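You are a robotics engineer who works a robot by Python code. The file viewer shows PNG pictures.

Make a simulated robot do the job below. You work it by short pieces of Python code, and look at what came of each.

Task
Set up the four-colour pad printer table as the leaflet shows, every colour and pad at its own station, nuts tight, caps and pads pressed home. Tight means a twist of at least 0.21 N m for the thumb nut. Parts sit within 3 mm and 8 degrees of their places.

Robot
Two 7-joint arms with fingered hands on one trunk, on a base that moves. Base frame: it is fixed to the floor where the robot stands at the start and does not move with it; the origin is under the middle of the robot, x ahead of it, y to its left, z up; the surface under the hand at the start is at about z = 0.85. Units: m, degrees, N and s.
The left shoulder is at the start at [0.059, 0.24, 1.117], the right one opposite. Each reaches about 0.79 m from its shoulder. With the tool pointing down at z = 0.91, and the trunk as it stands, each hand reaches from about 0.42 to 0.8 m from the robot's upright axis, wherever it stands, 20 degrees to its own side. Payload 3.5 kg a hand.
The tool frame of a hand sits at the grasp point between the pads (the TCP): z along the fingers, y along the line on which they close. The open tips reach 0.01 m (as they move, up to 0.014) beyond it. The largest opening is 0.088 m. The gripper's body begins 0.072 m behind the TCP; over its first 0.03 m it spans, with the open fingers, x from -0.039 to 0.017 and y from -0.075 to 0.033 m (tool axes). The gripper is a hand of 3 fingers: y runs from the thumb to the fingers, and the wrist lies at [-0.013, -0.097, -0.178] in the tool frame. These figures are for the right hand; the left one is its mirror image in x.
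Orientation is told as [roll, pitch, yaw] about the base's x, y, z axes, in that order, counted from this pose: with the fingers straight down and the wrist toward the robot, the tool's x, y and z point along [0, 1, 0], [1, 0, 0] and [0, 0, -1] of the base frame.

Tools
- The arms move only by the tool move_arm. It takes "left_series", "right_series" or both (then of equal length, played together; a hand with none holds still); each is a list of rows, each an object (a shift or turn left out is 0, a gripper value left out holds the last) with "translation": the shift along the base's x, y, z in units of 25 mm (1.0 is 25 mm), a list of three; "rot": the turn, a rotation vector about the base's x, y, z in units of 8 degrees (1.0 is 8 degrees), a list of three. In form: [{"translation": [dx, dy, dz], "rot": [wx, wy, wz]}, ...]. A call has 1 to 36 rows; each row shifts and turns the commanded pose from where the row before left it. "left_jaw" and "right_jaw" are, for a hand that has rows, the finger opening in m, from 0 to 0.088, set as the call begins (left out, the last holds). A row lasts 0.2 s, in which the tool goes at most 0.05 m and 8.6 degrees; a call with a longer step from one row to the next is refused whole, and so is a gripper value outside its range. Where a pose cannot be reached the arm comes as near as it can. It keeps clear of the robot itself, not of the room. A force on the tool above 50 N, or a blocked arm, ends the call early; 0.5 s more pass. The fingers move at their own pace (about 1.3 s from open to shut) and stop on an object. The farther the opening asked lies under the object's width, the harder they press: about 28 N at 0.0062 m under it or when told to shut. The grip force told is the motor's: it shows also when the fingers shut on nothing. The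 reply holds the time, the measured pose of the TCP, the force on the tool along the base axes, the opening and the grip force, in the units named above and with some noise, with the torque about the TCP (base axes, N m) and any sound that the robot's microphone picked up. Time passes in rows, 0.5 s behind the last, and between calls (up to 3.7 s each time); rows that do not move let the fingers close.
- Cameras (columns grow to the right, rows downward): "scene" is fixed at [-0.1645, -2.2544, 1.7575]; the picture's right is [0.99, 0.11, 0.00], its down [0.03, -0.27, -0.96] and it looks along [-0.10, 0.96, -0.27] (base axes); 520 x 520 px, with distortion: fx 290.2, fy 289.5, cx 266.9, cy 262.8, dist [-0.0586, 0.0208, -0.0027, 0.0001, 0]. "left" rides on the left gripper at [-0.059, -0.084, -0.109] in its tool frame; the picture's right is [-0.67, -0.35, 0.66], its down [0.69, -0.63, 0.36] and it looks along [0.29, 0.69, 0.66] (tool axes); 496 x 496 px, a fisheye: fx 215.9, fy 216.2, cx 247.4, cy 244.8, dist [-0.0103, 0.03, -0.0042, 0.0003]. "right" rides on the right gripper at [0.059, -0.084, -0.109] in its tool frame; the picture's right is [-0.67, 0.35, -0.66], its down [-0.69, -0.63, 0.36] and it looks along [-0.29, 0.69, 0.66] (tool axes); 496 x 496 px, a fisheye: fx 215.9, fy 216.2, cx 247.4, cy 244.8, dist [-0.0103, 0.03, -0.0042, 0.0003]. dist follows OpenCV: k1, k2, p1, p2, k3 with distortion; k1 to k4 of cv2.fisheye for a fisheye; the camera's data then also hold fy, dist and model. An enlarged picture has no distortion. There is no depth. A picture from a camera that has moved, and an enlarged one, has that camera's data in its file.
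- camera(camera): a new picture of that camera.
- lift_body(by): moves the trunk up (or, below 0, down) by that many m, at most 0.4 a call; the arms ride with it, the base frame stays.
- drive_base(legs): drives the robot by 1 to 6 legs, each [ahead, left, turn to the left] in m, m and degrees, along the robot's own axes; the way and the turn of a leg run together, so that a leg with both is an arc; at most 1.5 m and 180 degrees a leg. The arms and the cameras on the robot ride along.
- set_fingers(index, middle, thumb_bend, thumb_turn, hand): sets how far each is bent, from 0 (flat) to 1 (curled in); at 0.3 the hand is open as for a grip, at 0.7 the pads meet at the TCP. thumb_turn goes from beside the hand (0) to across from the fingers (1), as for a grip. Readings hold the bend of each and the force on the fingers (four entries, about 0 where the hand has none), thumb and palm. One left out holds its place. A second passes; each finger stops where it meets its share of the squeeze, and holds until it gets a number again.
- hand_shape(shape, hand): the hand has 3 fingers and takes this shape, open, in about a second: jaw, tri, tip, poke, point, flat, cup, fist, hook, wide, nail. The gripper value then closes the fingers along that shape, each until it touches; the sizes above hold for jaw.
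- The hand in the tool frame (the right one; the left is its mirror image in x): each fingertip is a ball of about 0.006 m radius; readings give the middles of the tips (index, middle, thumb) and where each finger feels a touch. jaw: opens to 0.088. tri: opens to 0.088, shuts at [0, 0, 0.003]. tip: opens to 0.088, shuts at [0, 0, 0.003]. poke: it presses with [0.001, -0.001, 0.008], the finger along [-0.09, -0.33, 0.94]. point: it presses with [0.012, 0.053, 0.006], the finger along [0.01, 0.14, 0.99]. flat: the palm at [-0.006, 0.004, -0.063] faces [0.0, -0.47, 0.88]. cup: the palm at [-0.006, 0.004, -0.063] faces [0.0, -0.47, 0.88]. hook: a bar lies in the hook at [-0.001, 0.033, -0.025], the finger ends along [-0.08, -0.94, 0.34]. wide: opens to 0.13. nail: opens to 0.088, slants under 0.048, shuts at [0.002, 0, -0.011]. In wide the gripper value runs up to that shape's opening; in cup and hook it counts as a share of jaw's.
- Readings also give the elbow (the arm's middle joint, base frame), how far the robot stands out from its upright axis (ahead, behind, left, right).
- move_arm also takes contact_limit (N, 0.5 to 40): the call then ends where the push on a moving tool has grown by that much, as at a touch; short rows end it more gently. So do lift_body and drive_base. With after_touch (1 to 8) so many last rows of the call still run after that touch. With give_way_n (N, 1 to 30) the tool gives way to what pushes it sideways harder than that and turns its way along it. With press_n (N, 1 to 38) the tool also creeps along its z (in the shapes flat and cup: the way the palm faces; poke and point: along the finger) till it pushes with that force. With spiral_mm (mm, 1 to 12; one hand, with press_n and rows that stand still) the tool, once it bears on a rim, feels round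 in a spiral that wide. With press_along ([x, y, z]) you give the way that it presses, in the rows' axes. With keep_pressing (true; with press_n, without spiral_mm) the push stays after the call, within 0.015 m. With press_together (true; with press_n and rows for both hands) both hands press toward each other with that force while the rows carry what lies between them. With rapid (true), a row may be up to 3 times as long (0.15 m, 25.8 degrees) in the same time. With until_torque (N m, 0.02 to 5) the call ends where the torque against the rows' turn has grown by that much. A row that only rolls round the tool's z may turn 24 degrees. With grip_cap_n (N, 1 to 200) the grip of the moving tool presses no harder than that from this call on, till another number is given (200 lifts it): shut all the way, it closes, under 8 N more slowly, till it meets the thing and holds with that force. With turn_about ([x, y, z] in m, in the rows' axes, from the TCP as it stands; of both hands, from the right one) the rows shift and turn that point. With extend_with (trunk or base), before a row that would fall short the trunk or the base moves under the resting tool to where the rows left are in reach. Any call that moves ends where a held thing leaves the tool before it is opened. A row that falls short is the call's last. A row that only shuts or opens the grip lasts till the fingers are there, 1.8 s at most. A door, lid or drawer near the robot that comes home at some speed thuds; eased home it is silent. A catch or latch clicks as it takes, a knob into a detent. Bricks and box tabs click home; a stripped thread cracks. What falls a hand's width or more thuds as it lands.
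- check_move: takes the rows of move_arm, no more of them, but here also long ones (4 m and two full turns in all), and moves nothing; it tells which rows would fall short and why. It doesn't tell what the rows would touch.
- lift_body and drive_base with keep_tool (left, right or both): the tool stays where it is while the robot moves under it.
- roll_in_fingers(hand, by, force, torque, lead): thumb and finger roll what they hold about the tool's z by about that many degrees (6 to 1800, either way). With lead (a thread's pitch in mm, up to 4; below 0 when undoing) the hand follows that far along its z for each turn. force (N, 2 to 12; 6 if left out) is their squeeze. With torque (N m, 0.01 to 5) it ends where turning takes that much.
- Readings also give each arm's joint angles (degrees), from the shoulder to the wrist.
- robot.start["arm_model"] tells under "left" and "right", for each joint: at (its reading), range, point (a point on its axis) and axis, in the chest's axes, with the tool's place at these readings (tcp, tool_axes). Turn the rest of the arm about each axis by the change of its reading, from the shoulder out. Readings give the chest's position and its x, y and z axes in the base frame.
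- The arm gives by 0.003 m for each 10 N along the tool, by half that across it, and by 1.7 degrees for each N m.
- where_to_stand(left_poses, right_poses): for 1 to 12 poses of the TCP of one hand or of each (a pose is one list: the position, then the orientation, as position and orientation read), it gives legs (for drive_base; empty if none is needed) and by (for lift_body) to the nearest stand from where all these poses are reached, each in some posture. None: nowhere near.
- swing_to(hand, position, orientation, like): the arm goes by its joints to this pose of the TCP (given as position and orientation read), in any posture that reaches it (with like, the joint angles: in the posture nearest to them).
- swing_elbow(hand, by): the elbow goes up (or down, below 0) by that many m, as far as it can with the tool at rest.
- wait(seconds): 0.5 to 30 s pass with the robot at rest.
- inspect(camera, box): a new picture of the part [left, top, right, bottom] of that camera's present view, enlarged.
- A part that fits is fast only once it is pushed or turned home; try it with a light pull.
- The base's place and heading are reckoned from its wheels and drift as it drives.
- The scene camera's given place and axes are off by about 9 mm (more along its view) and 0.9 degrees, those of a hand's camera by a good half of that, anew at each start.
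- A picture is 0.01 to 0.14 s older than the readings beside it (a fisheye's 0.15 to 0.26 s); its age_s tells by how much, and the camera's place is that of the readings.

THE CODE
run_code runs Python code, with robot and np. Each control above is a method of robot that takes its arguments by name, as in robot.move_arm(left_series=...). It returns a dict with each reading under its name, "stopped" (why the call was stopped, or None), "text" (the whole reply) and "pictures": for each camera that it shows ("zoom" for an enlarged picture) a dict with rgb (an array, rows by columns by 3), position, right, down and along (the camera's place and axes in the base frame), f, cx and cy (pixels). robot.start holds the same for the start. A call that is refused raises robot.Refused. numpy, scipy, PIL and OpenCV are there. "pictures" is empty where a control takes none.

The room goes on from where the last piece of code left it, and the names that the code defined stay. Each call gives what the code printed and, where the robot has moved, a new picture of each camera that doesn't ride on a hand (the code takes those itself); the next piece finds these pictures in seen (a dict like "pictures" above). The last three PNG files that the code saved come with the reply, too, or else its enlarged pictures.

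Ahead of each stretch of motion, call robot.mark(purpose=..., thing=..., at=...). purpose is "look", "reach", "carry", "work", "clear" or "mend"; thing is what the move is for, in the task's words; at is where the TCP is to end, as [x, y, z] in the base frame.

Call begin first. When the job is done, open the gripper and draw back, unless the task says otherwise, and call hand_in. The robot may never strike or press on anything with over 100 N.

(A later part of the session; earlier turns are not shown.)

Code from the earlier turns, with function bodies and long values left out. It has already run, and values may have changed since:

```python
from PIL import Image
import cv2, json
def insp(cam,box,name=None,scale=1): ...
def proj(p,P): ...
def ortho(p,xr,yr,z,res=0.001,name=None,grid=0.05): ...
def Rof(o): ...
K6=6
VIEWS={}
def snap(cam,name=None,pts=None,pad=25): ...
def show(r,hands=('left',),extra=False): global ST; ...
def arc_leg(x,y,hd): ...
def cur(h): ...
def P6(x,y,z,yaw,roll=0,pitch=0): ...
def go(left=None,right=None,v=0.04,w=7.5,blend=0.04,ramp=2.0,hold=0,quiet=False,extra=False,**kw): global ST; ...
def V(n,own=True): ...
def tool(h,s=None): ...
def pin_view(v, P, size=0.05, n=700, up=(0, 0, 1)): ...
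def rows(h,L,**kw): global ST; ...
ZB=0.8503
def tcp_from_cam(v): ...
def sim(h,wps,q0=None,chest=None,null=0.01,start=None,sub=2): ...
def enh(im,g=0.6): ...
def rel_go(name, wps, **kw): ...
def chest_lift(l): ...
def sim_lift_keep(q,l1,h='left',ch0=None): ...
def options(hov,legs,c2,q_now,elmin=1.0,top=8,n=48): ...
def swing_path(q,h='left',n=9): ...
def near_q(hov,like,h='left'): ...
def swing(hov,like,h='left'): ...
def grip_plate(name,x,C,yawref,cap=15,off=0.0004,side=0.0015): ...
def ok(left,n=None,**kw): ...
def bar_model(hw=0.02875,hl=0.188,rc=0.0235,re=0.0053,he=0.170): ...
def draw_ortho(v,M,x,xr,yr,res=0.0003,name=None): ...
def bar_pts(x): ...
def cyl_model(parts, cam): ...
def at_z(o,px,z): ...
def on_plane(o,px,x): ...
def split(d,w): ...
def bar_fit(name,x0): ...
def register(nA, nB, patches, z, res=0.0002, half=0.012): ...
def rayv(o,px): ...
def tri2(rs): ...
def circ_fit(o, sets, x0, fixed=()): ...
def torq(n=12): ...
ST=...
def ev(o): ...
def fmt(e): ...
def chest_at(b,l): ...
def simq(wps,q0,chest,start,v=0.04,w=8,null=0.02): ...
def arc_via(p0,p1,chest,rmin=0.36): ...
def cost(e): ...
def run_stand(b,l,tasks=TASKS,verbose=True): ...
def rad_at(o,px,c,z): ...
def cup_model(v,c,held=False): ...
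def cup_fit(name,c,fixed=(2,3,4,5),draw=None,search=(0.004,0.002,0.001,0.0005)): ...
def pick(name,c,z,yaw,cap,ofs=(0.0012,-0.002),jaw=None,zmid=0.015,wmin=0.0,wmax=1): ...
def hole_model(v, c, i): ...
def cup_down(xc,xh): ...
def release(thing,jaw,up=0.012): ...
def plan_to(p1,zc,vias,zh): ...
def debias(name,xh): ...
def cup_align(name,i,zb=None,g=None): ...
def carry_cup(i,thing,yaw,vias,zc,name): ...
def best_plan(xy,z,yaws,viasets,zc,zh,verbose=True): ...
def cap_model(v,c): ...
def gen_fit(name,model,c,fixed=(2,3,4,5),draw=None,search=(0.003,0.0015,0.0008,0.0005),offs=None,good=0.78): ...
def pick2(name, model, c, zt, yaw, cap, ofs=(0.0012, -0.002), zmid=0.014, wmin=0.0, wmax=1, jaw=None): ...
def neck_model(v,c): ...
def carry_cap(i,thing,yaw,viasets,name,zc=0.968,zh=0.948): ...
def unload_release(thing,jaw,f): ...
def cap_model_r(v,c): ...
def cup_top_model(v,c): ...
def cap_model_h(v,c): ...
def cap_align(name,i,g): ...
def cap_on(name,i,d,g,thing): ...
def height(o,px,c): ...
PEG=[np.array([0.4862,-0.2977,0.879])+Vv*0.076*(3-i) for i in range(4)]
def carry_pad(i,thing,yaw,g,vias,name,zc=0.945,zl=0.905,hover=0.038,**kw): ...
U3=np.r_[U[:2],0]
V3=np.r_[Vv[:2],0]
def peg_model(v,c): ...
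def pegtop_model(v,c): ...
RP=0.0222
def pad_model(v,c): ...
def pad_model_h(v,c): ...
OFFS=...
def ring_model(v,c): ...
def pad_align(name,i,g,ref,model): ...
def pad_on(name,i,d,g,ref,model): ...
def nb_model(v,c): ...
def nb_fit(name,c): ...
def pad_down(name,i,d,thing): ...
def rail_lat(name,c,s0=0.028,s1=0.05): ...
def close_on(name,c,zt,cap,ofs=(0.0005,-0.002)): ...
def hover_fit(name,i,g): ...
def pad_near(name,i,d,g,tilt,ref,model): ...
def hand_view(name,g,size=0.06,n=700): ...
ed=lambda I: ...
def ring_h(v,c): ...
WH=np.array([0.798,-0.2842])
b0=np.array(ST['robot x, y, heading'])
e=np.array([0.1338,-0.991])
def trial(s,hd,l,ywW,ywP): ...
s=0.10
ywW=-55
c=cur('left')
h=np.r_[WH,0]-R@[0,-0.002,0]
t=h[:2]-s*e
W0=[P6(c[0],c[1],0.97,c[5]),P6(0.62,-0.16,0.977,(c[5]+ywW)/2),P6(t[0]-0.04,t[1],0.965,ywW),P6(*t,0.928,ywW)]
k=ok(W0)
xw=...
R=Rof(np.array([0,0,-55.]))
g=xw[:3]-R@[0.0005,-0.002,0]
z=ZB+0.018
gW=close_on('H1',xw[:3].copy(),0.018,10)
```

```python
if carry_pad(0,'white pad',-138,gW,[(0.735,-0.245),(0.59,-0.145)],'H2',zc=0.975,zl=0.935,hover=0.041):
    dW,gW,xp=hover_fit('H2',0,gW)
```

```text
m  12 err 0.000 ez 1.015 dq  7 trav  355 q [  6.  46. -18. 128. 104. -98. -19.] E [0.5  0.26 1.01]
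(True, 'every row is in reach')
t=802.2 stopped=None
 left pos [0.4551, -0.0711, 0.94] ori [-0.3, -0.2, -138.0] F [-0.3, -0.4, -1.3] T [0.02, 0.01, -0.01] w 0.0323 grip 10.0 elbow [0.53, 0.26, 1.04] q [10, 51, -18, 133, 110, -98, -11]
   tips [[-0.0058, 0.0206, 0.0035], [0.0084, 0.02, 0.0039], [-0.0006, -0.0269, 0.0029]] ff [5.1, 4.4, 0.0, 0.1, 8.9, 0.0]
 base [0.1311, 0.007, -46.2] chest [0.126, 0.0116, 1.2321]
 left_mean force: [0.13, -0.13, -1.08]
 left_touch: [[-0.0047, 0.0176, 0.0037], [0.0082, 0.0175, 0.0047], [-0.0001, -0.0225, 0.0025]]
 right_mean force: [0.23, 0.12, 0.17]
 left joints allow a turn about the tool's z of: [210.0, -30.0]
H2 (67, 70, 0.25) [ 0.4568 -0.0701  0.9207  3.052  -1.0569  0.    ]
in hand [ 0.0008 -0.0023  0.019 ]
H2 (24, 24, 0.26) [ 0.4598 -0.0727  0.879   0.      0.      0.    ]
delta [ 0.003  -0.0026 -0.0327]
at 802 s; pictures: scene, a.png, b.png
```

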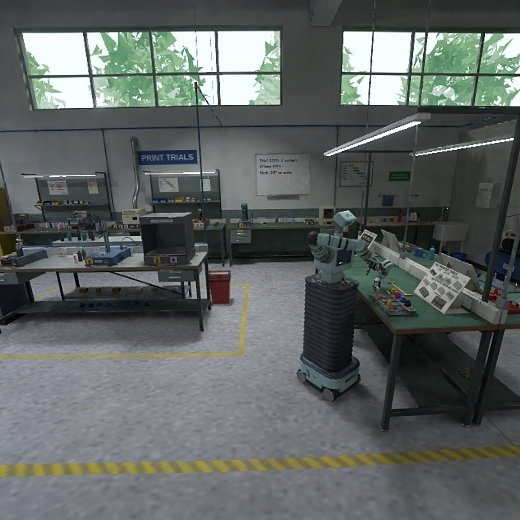

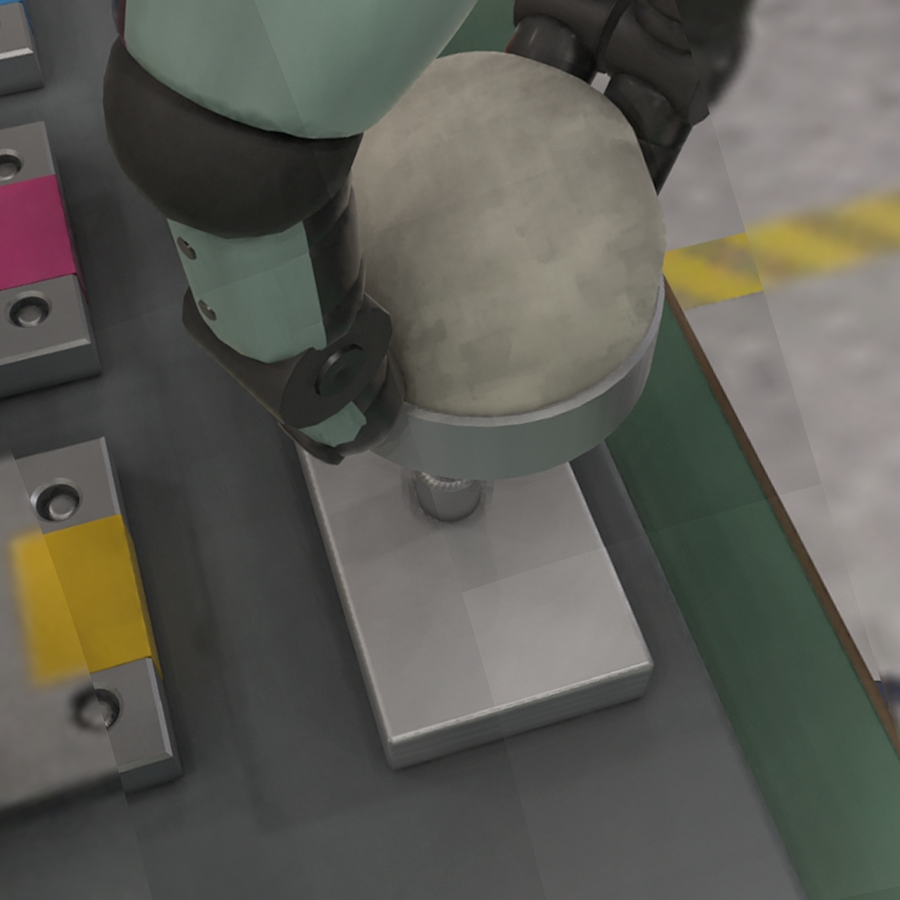

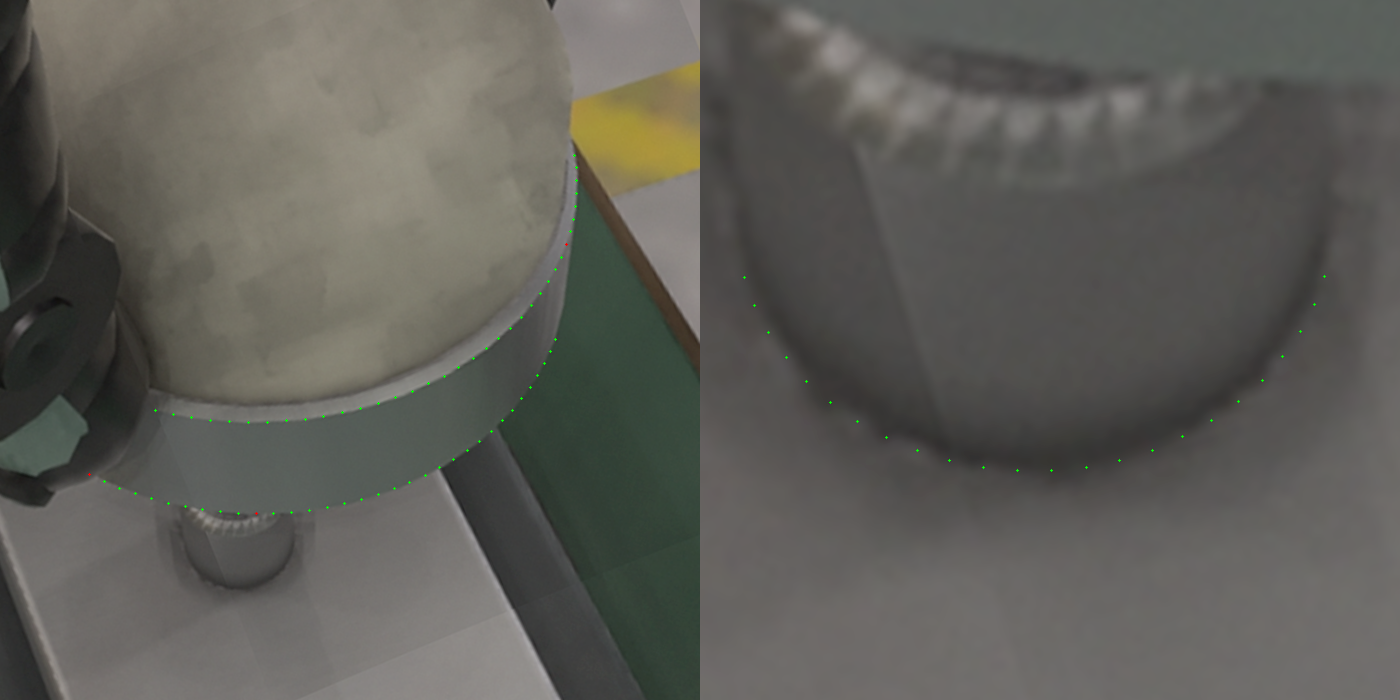

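```python
d=dW; g=gW; tilt=(2.3,-0.7); a=-d[2]-0.004; R=tool('left')[1]
L=[[d[0]*f,d[1]*f,-a*z,-tilt[0]*f,-tilt[1]*f,0] for f,z in((0.45,0.3),(0.45,0.4),(0.1,0.3))]+[[0,0,0]]*3
r=rows('left',L,turn_about=(R@g).tolist())
cor=[xp[:3]+0.034*V3+sg*0.018*U3 for sg in(-1,1)]
def white_delta(name):
    snap('left',name,[tool('left')[0],PEG[0]]+cor,pad=35)
    rg=register('H2',name,[c[:2] for c in cor],0.879,res=0.0001,half=0.006); print(rg.round(4))
    P,R=tcp_from_cam(VIEWS[name]); f=P+R@gW; d=xp[:3]+np.r_[rg[:,:2].mean(0),0.009]-f; print('foot',f.round(4),'delta to peg top',d.round(4))
    A=hand_view('H2',gW)['rgb']; B=hand_view(name,gW)['rgb']; Image.fromarray(np.dstack([ed(A),ed(B),ed(B)]).astype(np.uint8)).save('b.png')
    c=xp; ims=[ortho(V(n,own=False),(c[0]-0.035,c[0]+0.035),(c[1]-0.015,c[1]+0.05),0.879,res=0.0001,grid=0.01) for n in('H2',name)]; Image.fromarray(enh(np.hstack(ims),0.8)).save('a.png')
    return d
d=white_delta('H3')
```

```text
t=803.5 stopped=None
 left pos [0.4594, -0.0706, 0.9107] ori [0.8, -2.2, -138.2] F [0.3, 0.2, -1.0] T [0.0, -0.01, 0.02] w 0.0323 grip 9.7 elbow [0.51, 0.26, 1.02] q [5, 47, -16, 129, 107, -98, -19]
   tips [[-0.0058, 0.0206, 0.0035], [0.0084, 0.02, 0.0039], [-0.0006, -0.0269, 0.0029]] ff [5.1, 4.3, 0.0, 0.1, 9.0, 0.0]
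 base [0.1311, 0.007, -46.2] chest [0.126, 0.0118, 1.2318]
 left_mean force: [-0.02, 0.28, -0.72]
 left_touch: [[-0.0053, 0.0174, 0.0044], [0.0079, 0.0174, 0.005], [0.0002, -0.023, 0.0033]]
 right_mean force: [-0.44, 0.3, -0.1]
 left joints allow a turn about the tool's z of: [220.0, -50.0]
[[0.0011 0.0007 0.9675]
 [0.001  0.0006 0.9337]]
foot [ 0.4623 -0.0701  0.8922] delta to peg top [-0.0015 -0.002  -0.0042]
at 804 s; pictures: scene, b.png, a.png
```

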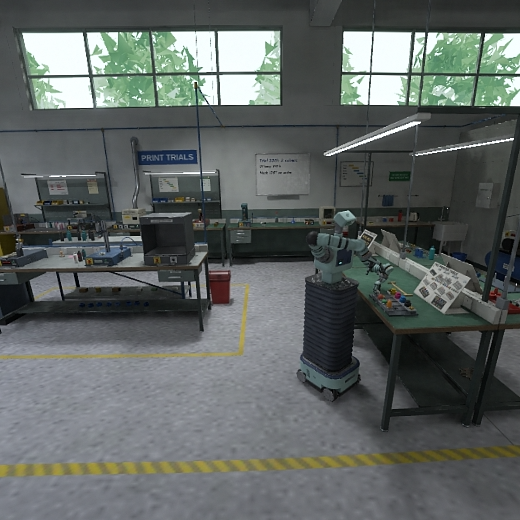

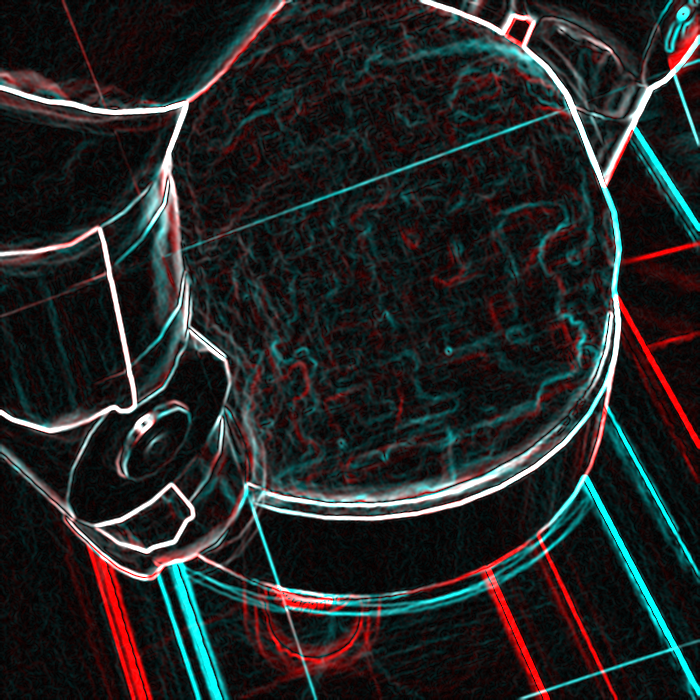

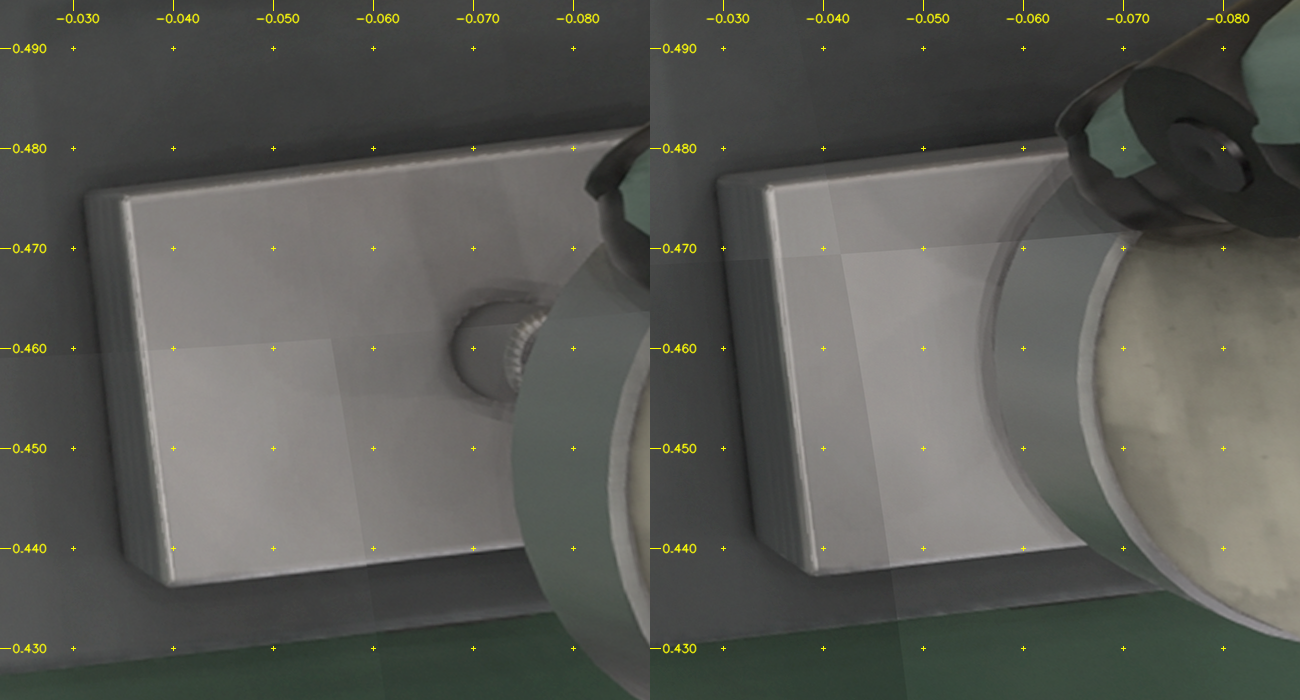

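```python
r=rows('left',[[-0.0012,-0.0019,-0.001],[0,0,-0.0012],[0,0,0]],contact_limit=3.5,quiet=True); print(r['stopped'],r['left_position'])
d=white_delta('H4')
if np.hypot(*d[:2])<0.0025:
    z0=ST['left_position'][2]; n=int(np.ceil((-d[2]+0.0115)/0.0015))
    r=rows('left',[[d[0]*0.8,d[1]*0.8,-0.0002]]+[[0,0,-0.0015]]*n,contact_limit=3.5); dn=z0-r['left_position'][2]; print('down',round(dn,4))
    if dn>-d[2]+0.004:
        robot.mark(purpose='work',thing='white pad',at=[float(a) for a in r['left_position']])
        r=rows('left',[[0,0,0]]*7,press_n=14,press_along=[0,0,-1],left_jaw=0.0,grip_cap_n=22)
    d=white_delta('H5')
    o=pin_view(V('H5',own=False),np.array(PEG[0])+[0,0,0.012],0.085,800); Image.fromarray(enh(o['rgb'],0.8)).save('c.png')
```

```text
None [0.4581, -0.0731, 0.9095]
[[0.0007 0.0005 0.9811]
 [0.0004 0.0004 0.9392]]
foot [ 0.4617 -0.074   0.8892] delta to peg top [-0.0013  0.0017 -0.0012]
t=806.6 stopped=stopped in row 9 (left hand): the force on the tool changed by as much as was asked; the commanded pose now lies on the row's line, as far along as the tool got
 left pos [0.4588, -0.0723, 0.8988] ori [0.8, -2.2, -138.2] F [-1.7, -1.7, -1.8] T [-0.02, 0.0, 0.02] w 0.0330 grip 10.1 elbow [0.5, 0.27, 1.01] q [4, 45, -17, 128, 105, -97, -21]
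   tips [[-0.0058, 0.0206, 0.0035], [0.0099, 0.0198, 0.0029], [-0.0006, -0.0269, 0.0029]] ff [6.1, 5.2, 0.0, 0.0, 8.6, 0.0]
 base [0.1311, 0.007, -46.2] chest [0.1256, 0.0114, 1.2318]
 left_touch: [[-0.0048, 0.0181, 0.0035], [0.0076, 0.0165, 0.0053], [-0.0013, -0.0228, 0.0031]]
 left joints allow a turn about the tool's z of: [230.0, -60.0]
 stopped in row 9 (left hand): the force on the tool changed by as much as was asked; the commanded pose now lies on the row's line, as far along as the tool got
down 0.0107
t=808.1 stopped=None
 left pos [0.4585, -0.0736, 0.8967] ori [1.0, -2.2, -138.1] F [0.5, -1.5, 11.8] T [0.0, 0.02, 0.05] w 0.0304 grip 21.9 elbow [0.5, 0.27, 1.01] q [4, 45, -17, 128, 104, -96, -22]
   tips [[-0.005, 0.0216, 0.0032], [0.0085, 0.0201, 0.0026], [0.0003, -0.0259, 0.0021]] ff [16.3, 12.0, 0.0, 0.0, 23.8, 0.0]
 base [0.1311, 0.007, -46.2] chest [0.1247, 0.0112, 1.2325]
 left_mean force: [-0.18, -0.41, 11.0]
 left_touch: [[-0.0047, 0.0192, 0.0036], [0.0065, 0.0171, 0.0072], [-0.0004, -0.0226, 0.0033]]
 right_mean force: [0.22, -0.22, 0.04]
 left joints allow a turn about the tool's z of: [230.0, -70.0]
 heard: snap
[[0.0023 0.0013 0.965 ]
 [0.0024 0.0012 0.8984]]
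foot [ 0.4625 -0.0719  0.8779] delta to peg top [-0.0004  0.0004  0.0101]
at 808 s; pictures: scene, b.png, a.png, c.png
```

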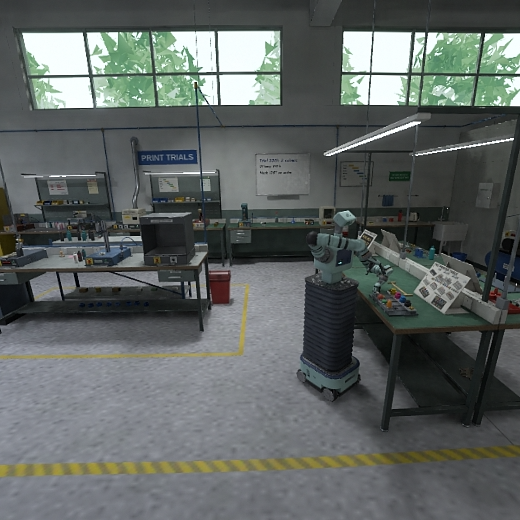

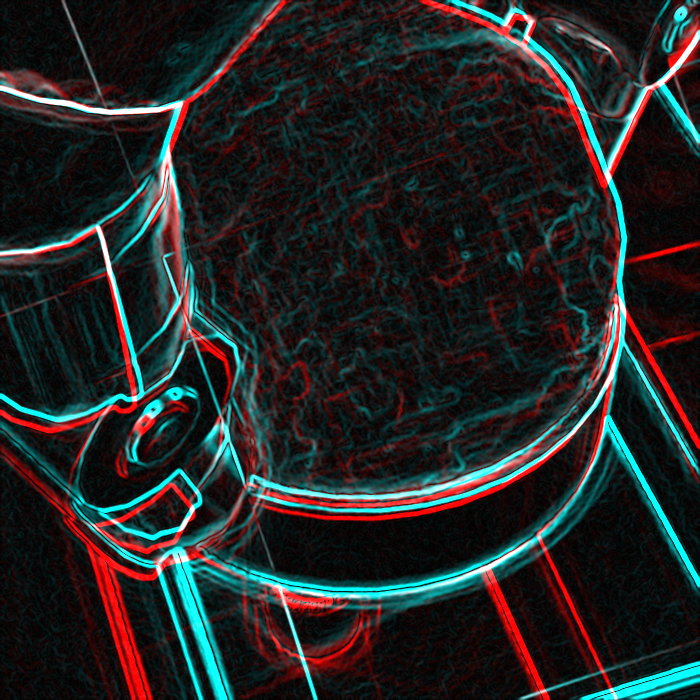

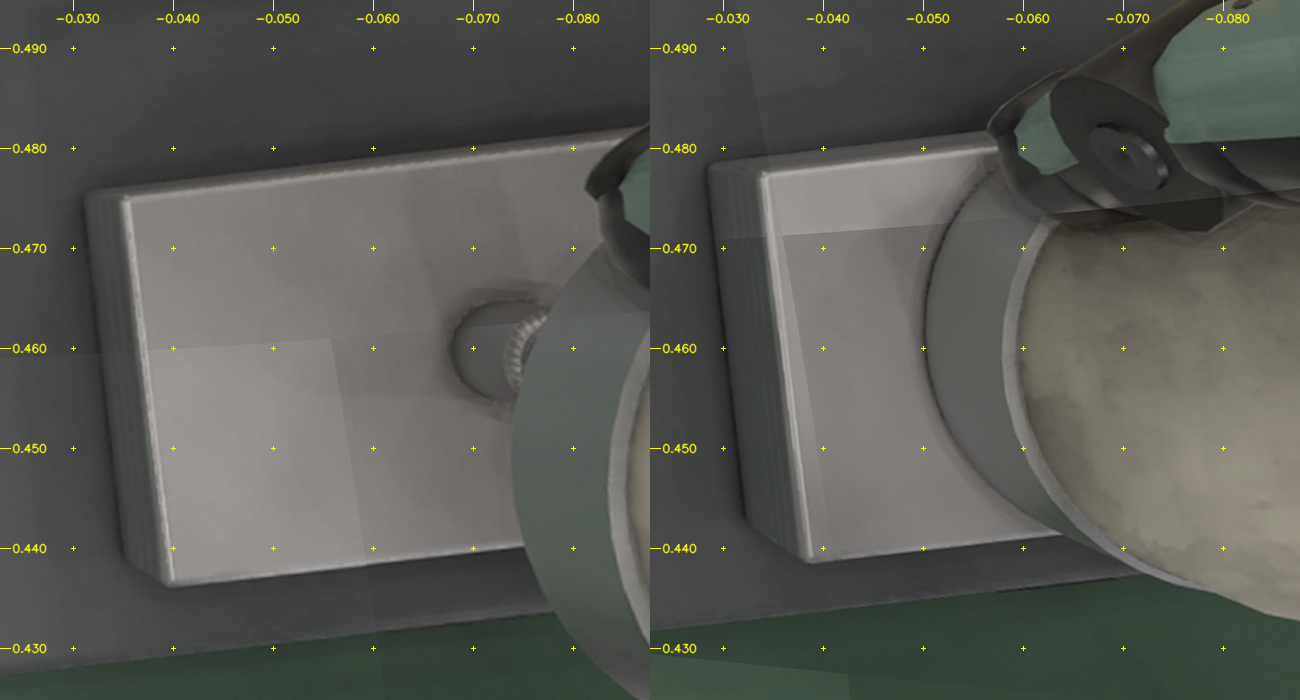

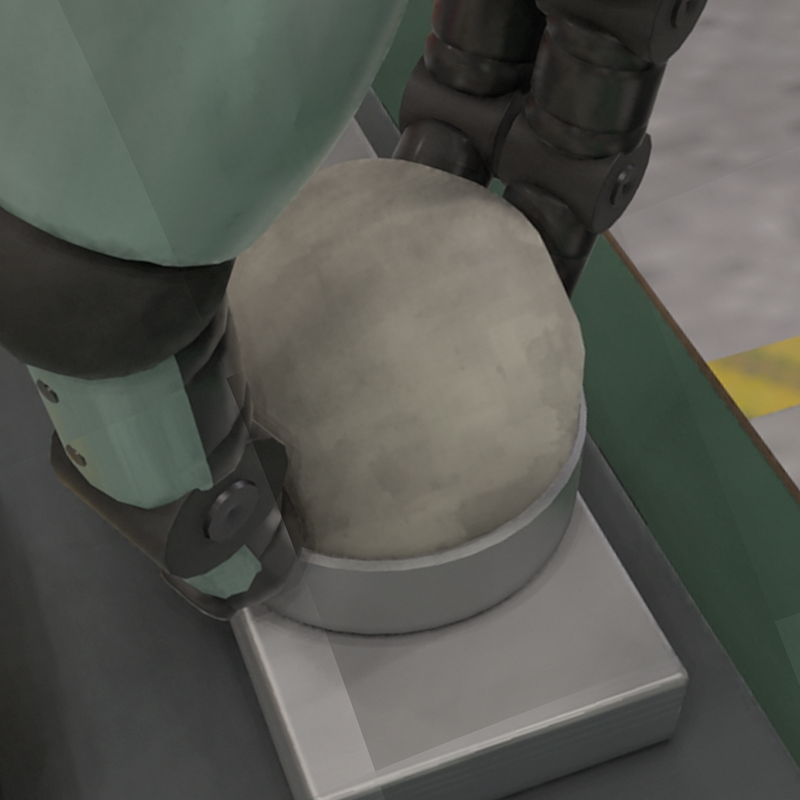

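```python
r=unload_release('white pad',0.056,12)
c=cur('left'); W=[P6(c[0],c[1],0.975,c[5]),P6(0.52,-0.02,1.03,-110),P6(0.60,0.04,1.06,-70)]
k=ok(W); print(k,fmt(ev(sim('left',W))))
if k[0]:
    robot.mark(purpose='clear',thing='white pad',at=[0.60,0.04,1.06])
    r=go(W,v=0.04,blend=0.03,hold=3,left_jaw=0.075)
    v=snap('left','Z0'); v=V('Z0',own=False)
    o=pin_view(v,np.array([0.55,-0.17,0.89]),0.42,1300); Image.fromarray(enh(o['rgb'],0.8)).save('a.png')
    o=pin_view(v,np.array([0.473,-0.18,0.895]),0.22,1100); Image.fromarray(enh(o['rgb'],0.8)).save('b.png')
```

```text
unloaded [-1.0, -2.1, -2.6]
(True, 'every row is in reach') m   4 err 0.000 ez 1.024 dq  4 trav  203 q [-21.  66.  36. 139. 107. -89.  32.] E [0.49 0.39 1.13]
t=814.2 stopped=None
 left pos [0.6002, 0.0398, 1.0614] ori [-0.3, -0.1, -70.1] F [-0.3, 0.8, 0.8] T [-0.01, 0.0, -0.01] w 0.0739 grip 0.0 elbow [0.49, 0.39, 1.13] q [-21, 67, 37, 139, 108, -90, 33]
 base [0.1311, 0.007, -46.2] chest [0.1258, 0.0124, 1.2314]
 left_mean force: [-0.05, 0.31, -0.26]
 right_mean force: [0.19, -0.15, -0.17]
 left joints allow a turn about the tool's z of: [90.0, -10.0]
at 814 s; pictures: scene, a.png, b.png
```

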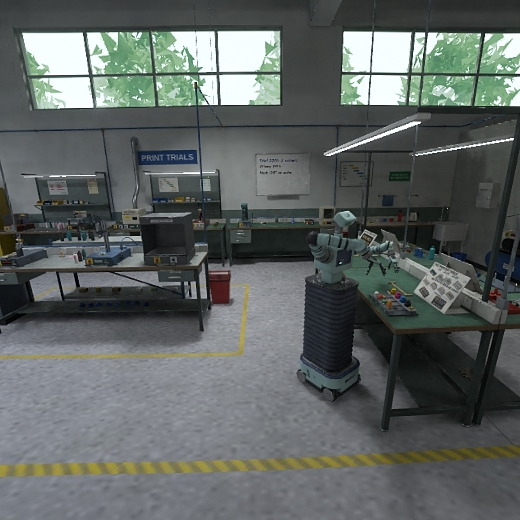

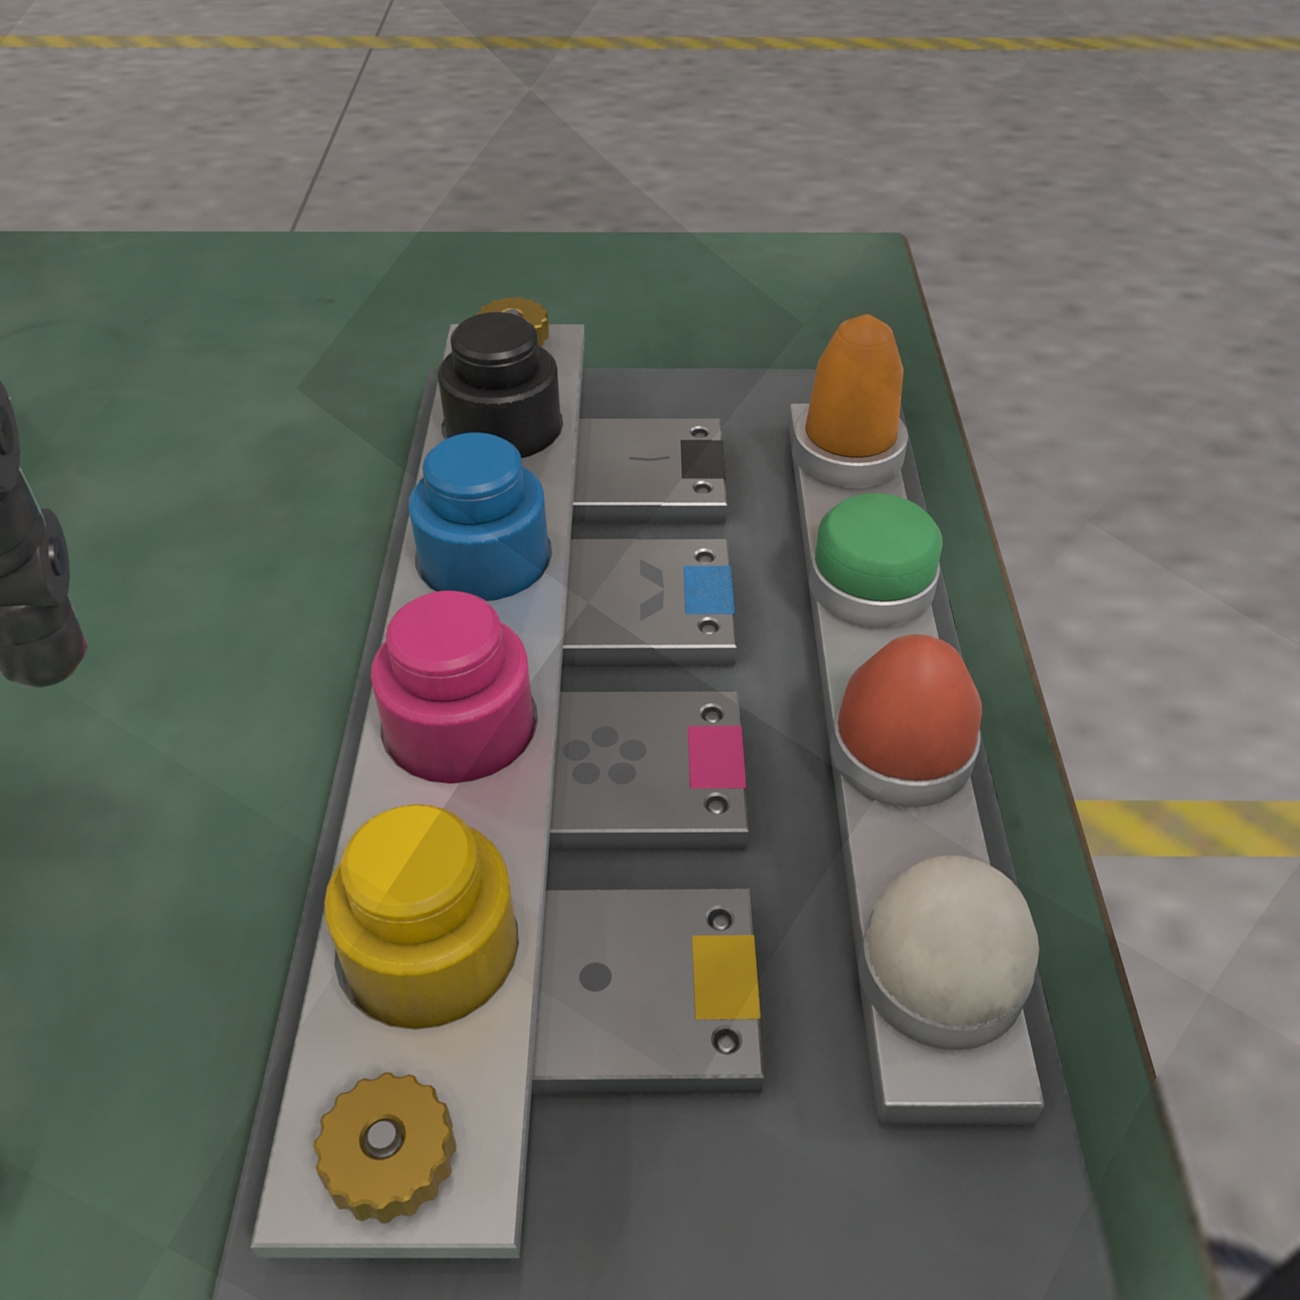

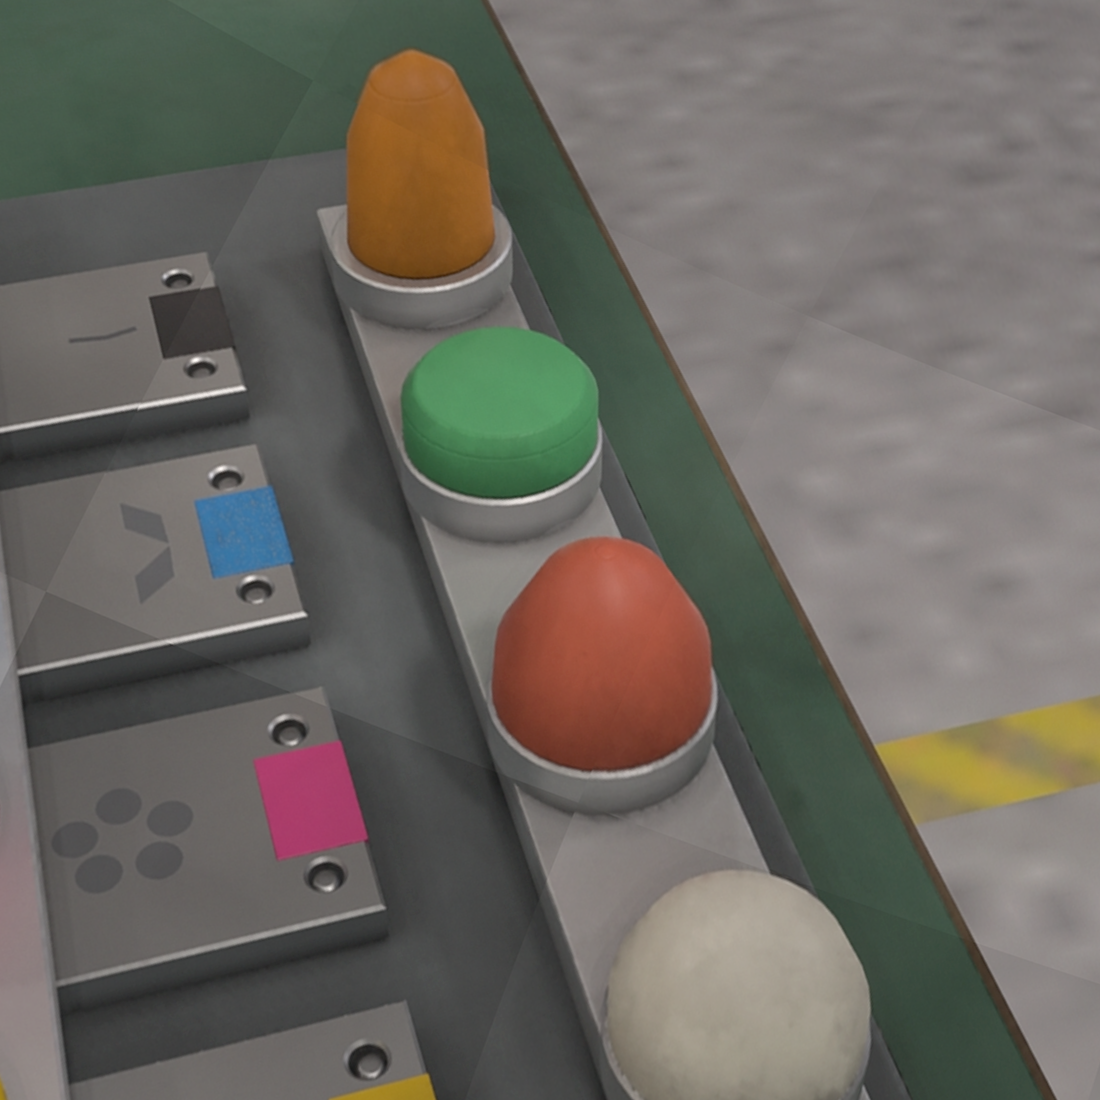

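```python
def m_all(v,c):
    az=np.arctan2(v['position'][1]-c[1],v['position'][0]-c[0]); return cyl_model([(RP,0.0009,-50,50,24),(RP,0.0112,-80,80,36)],az)
X=[gen_fit('Z0',m_all,np.array(PEG[i]),fixed=(2,3,4,5),search=(0.002,0.001,0.0006),good=0.85,offs=OFFS)[0][:3] for i in range(4)]
for i,x_ in enumerate(X): print(i,'along',round(float((x_-X[0])@V3),4),'across',round(float((x_-X[0])@U3),4))
v=V('Z0',own=False); Image.fromarray(cv2.resize(v['rgb'],(1100,1100),interpolation=cv2.INTER_AREA)).save('a.png')
o=pin_view(V('H0',own=False),np.array([0.90,-0.20,0.89]),0.26,1000); Image.fromarray(enh(o['rgb'],0.8)).save('b.png')
z=insp('scene',[355,250,475,345]); Image.fromarray(np.asarray(z['rgb']).astype(np.uint8)).save('c.png')
print([k for k in VIEWS][:30])
```

```text
Z0 (57, 60, 0.26) [ 0.46   -0.0707  0.879   0.      0.      0.    ]
Z0 (58, 60, 0.26) [ 0.4687 -0.1463  0.879   0.      0.      0.    ]
Z0 (54, 60, 0.28) [ 0.4775 -0.2234  0.879   0.      0.      0.    ]
Z0 (55, 60, 0.25) [ 0.4857 -0.297   0.879   0.      0.      0.    ]
0 along 0.0 across 0.0
1 along -0.076 across -0.0001
2 along -0.1536 across -0.0002
3 along -0.2277 across -0.0005
['L0', 'R0', 'L1', 'R1', 'L2', 'R2', 'L3', 'L4', 'L5', 'L6', 'L7', 'L8', 'L9', 'M0', 'M1', 'M2', 'M3', 'M4', 'M5', 'M6', 'M7', 'A1', 'F0', 'F1', 'F2', 'F3', 'F4', 'Y0', 'Y1', 'Y2']
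at 814 s; pictures: a.png, b.png, c.png
```

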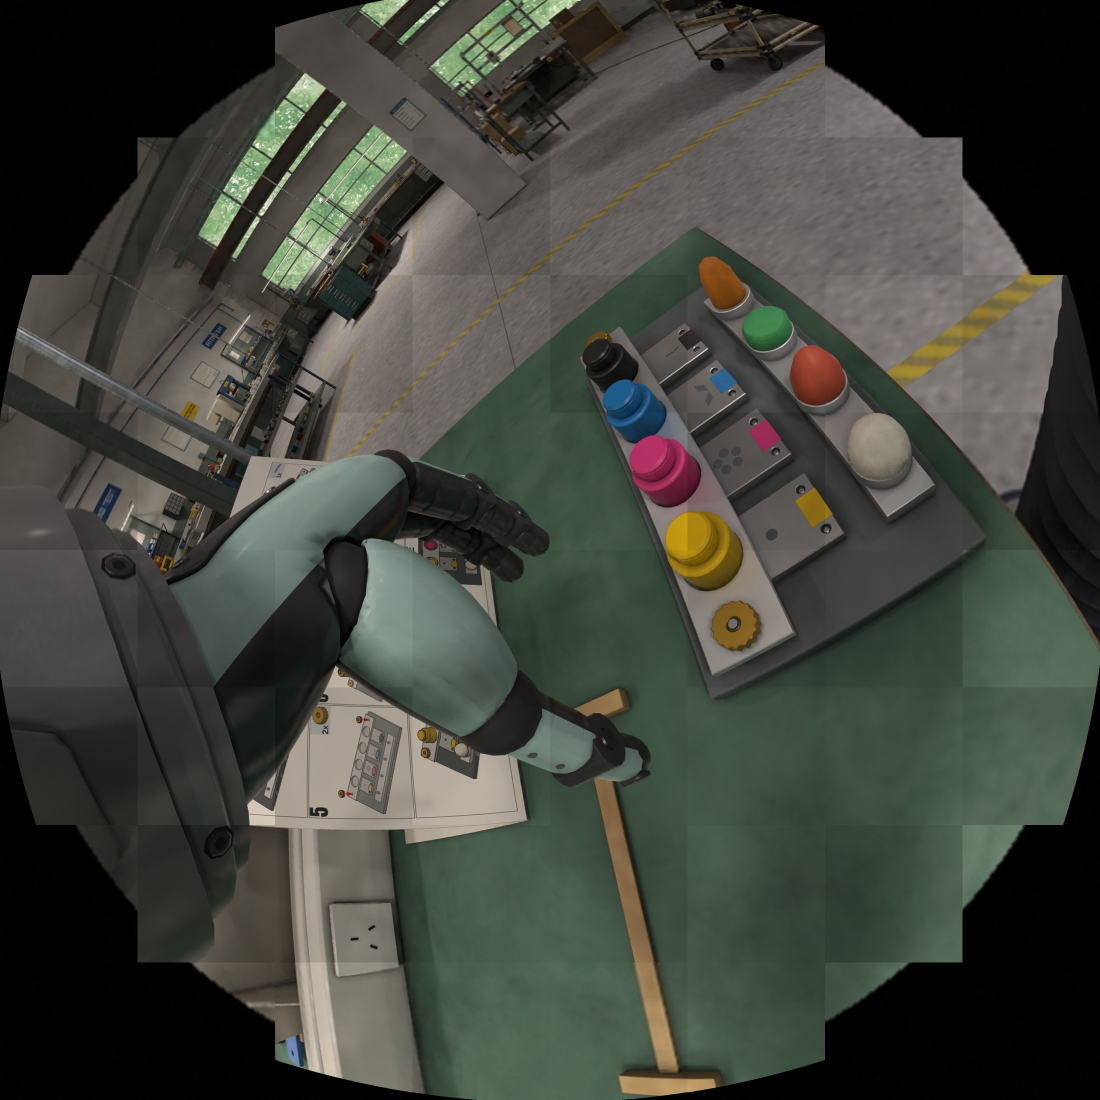

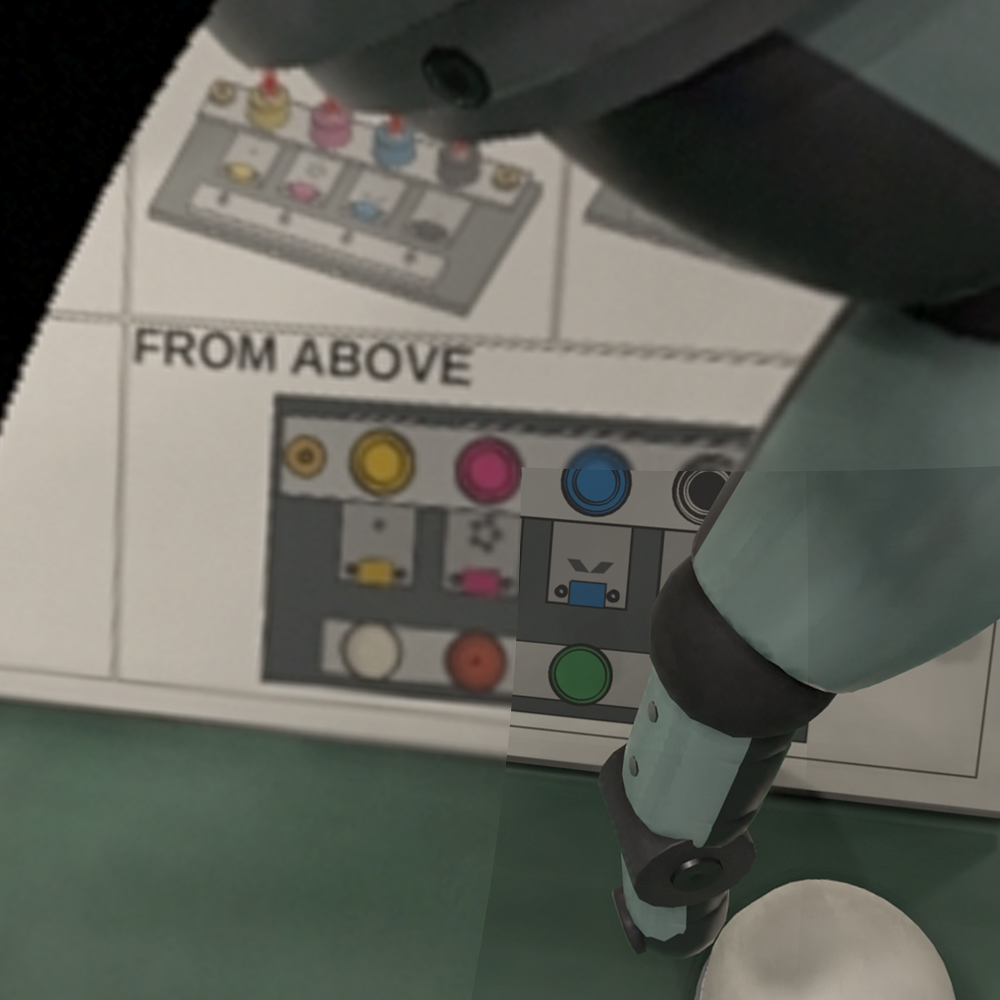

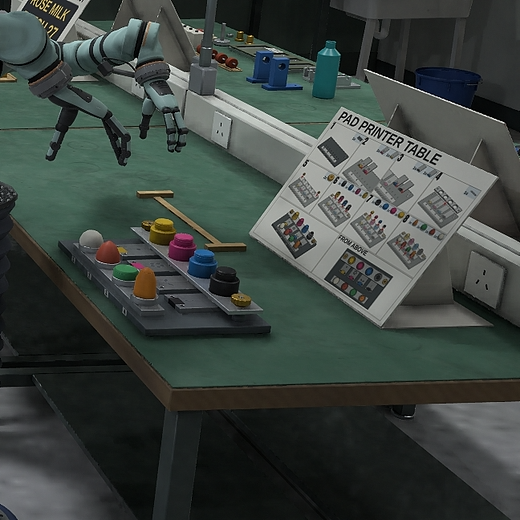

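```python
v=V('Z0',own=False); ims=[]
base0=np.array([0.4600,-0.0707,0.879])
for i in range(4):
    c=base0-i*0.076*V3; o=pin_view(v,c+[0,0,0.004],0.055,700); im=enh(o['rgb'],0.8).copy()
    M=np.array([m[0] for m in m_all(v,c)])+c
    for q in proj(o,M): cv2.circle(im,(int(round(q[0])),int(round(q[1]))),1,(255,0,0),-1)
    ims.append(im)
Image.fromarray(np.vstack([np.hstack(ims[:2]),np.hstack(ims[2:])])).save('a.png')
vr=snap('right','Z1',[base0-i*0.076*V3 for i in range(4)],pad=25); vr=V('Z1',own=False); print(vr['position'],proj(vr,np.array([base0,base0-0.228*V3]))/K6)
o=pin_view(vr,base0-0.114*V3+[0,0,0.01],0.30,1400); Image.fromarray(enh(o['rgb'],0.8)).save('b.png')
```

```text
[ 0.24276747 -0.39918915  1.29081187] [[ 11.25405356 151.85123147]
 [ 91.59719179 203.01322688]]
at 814 s; pictures: a.png, b.png
```

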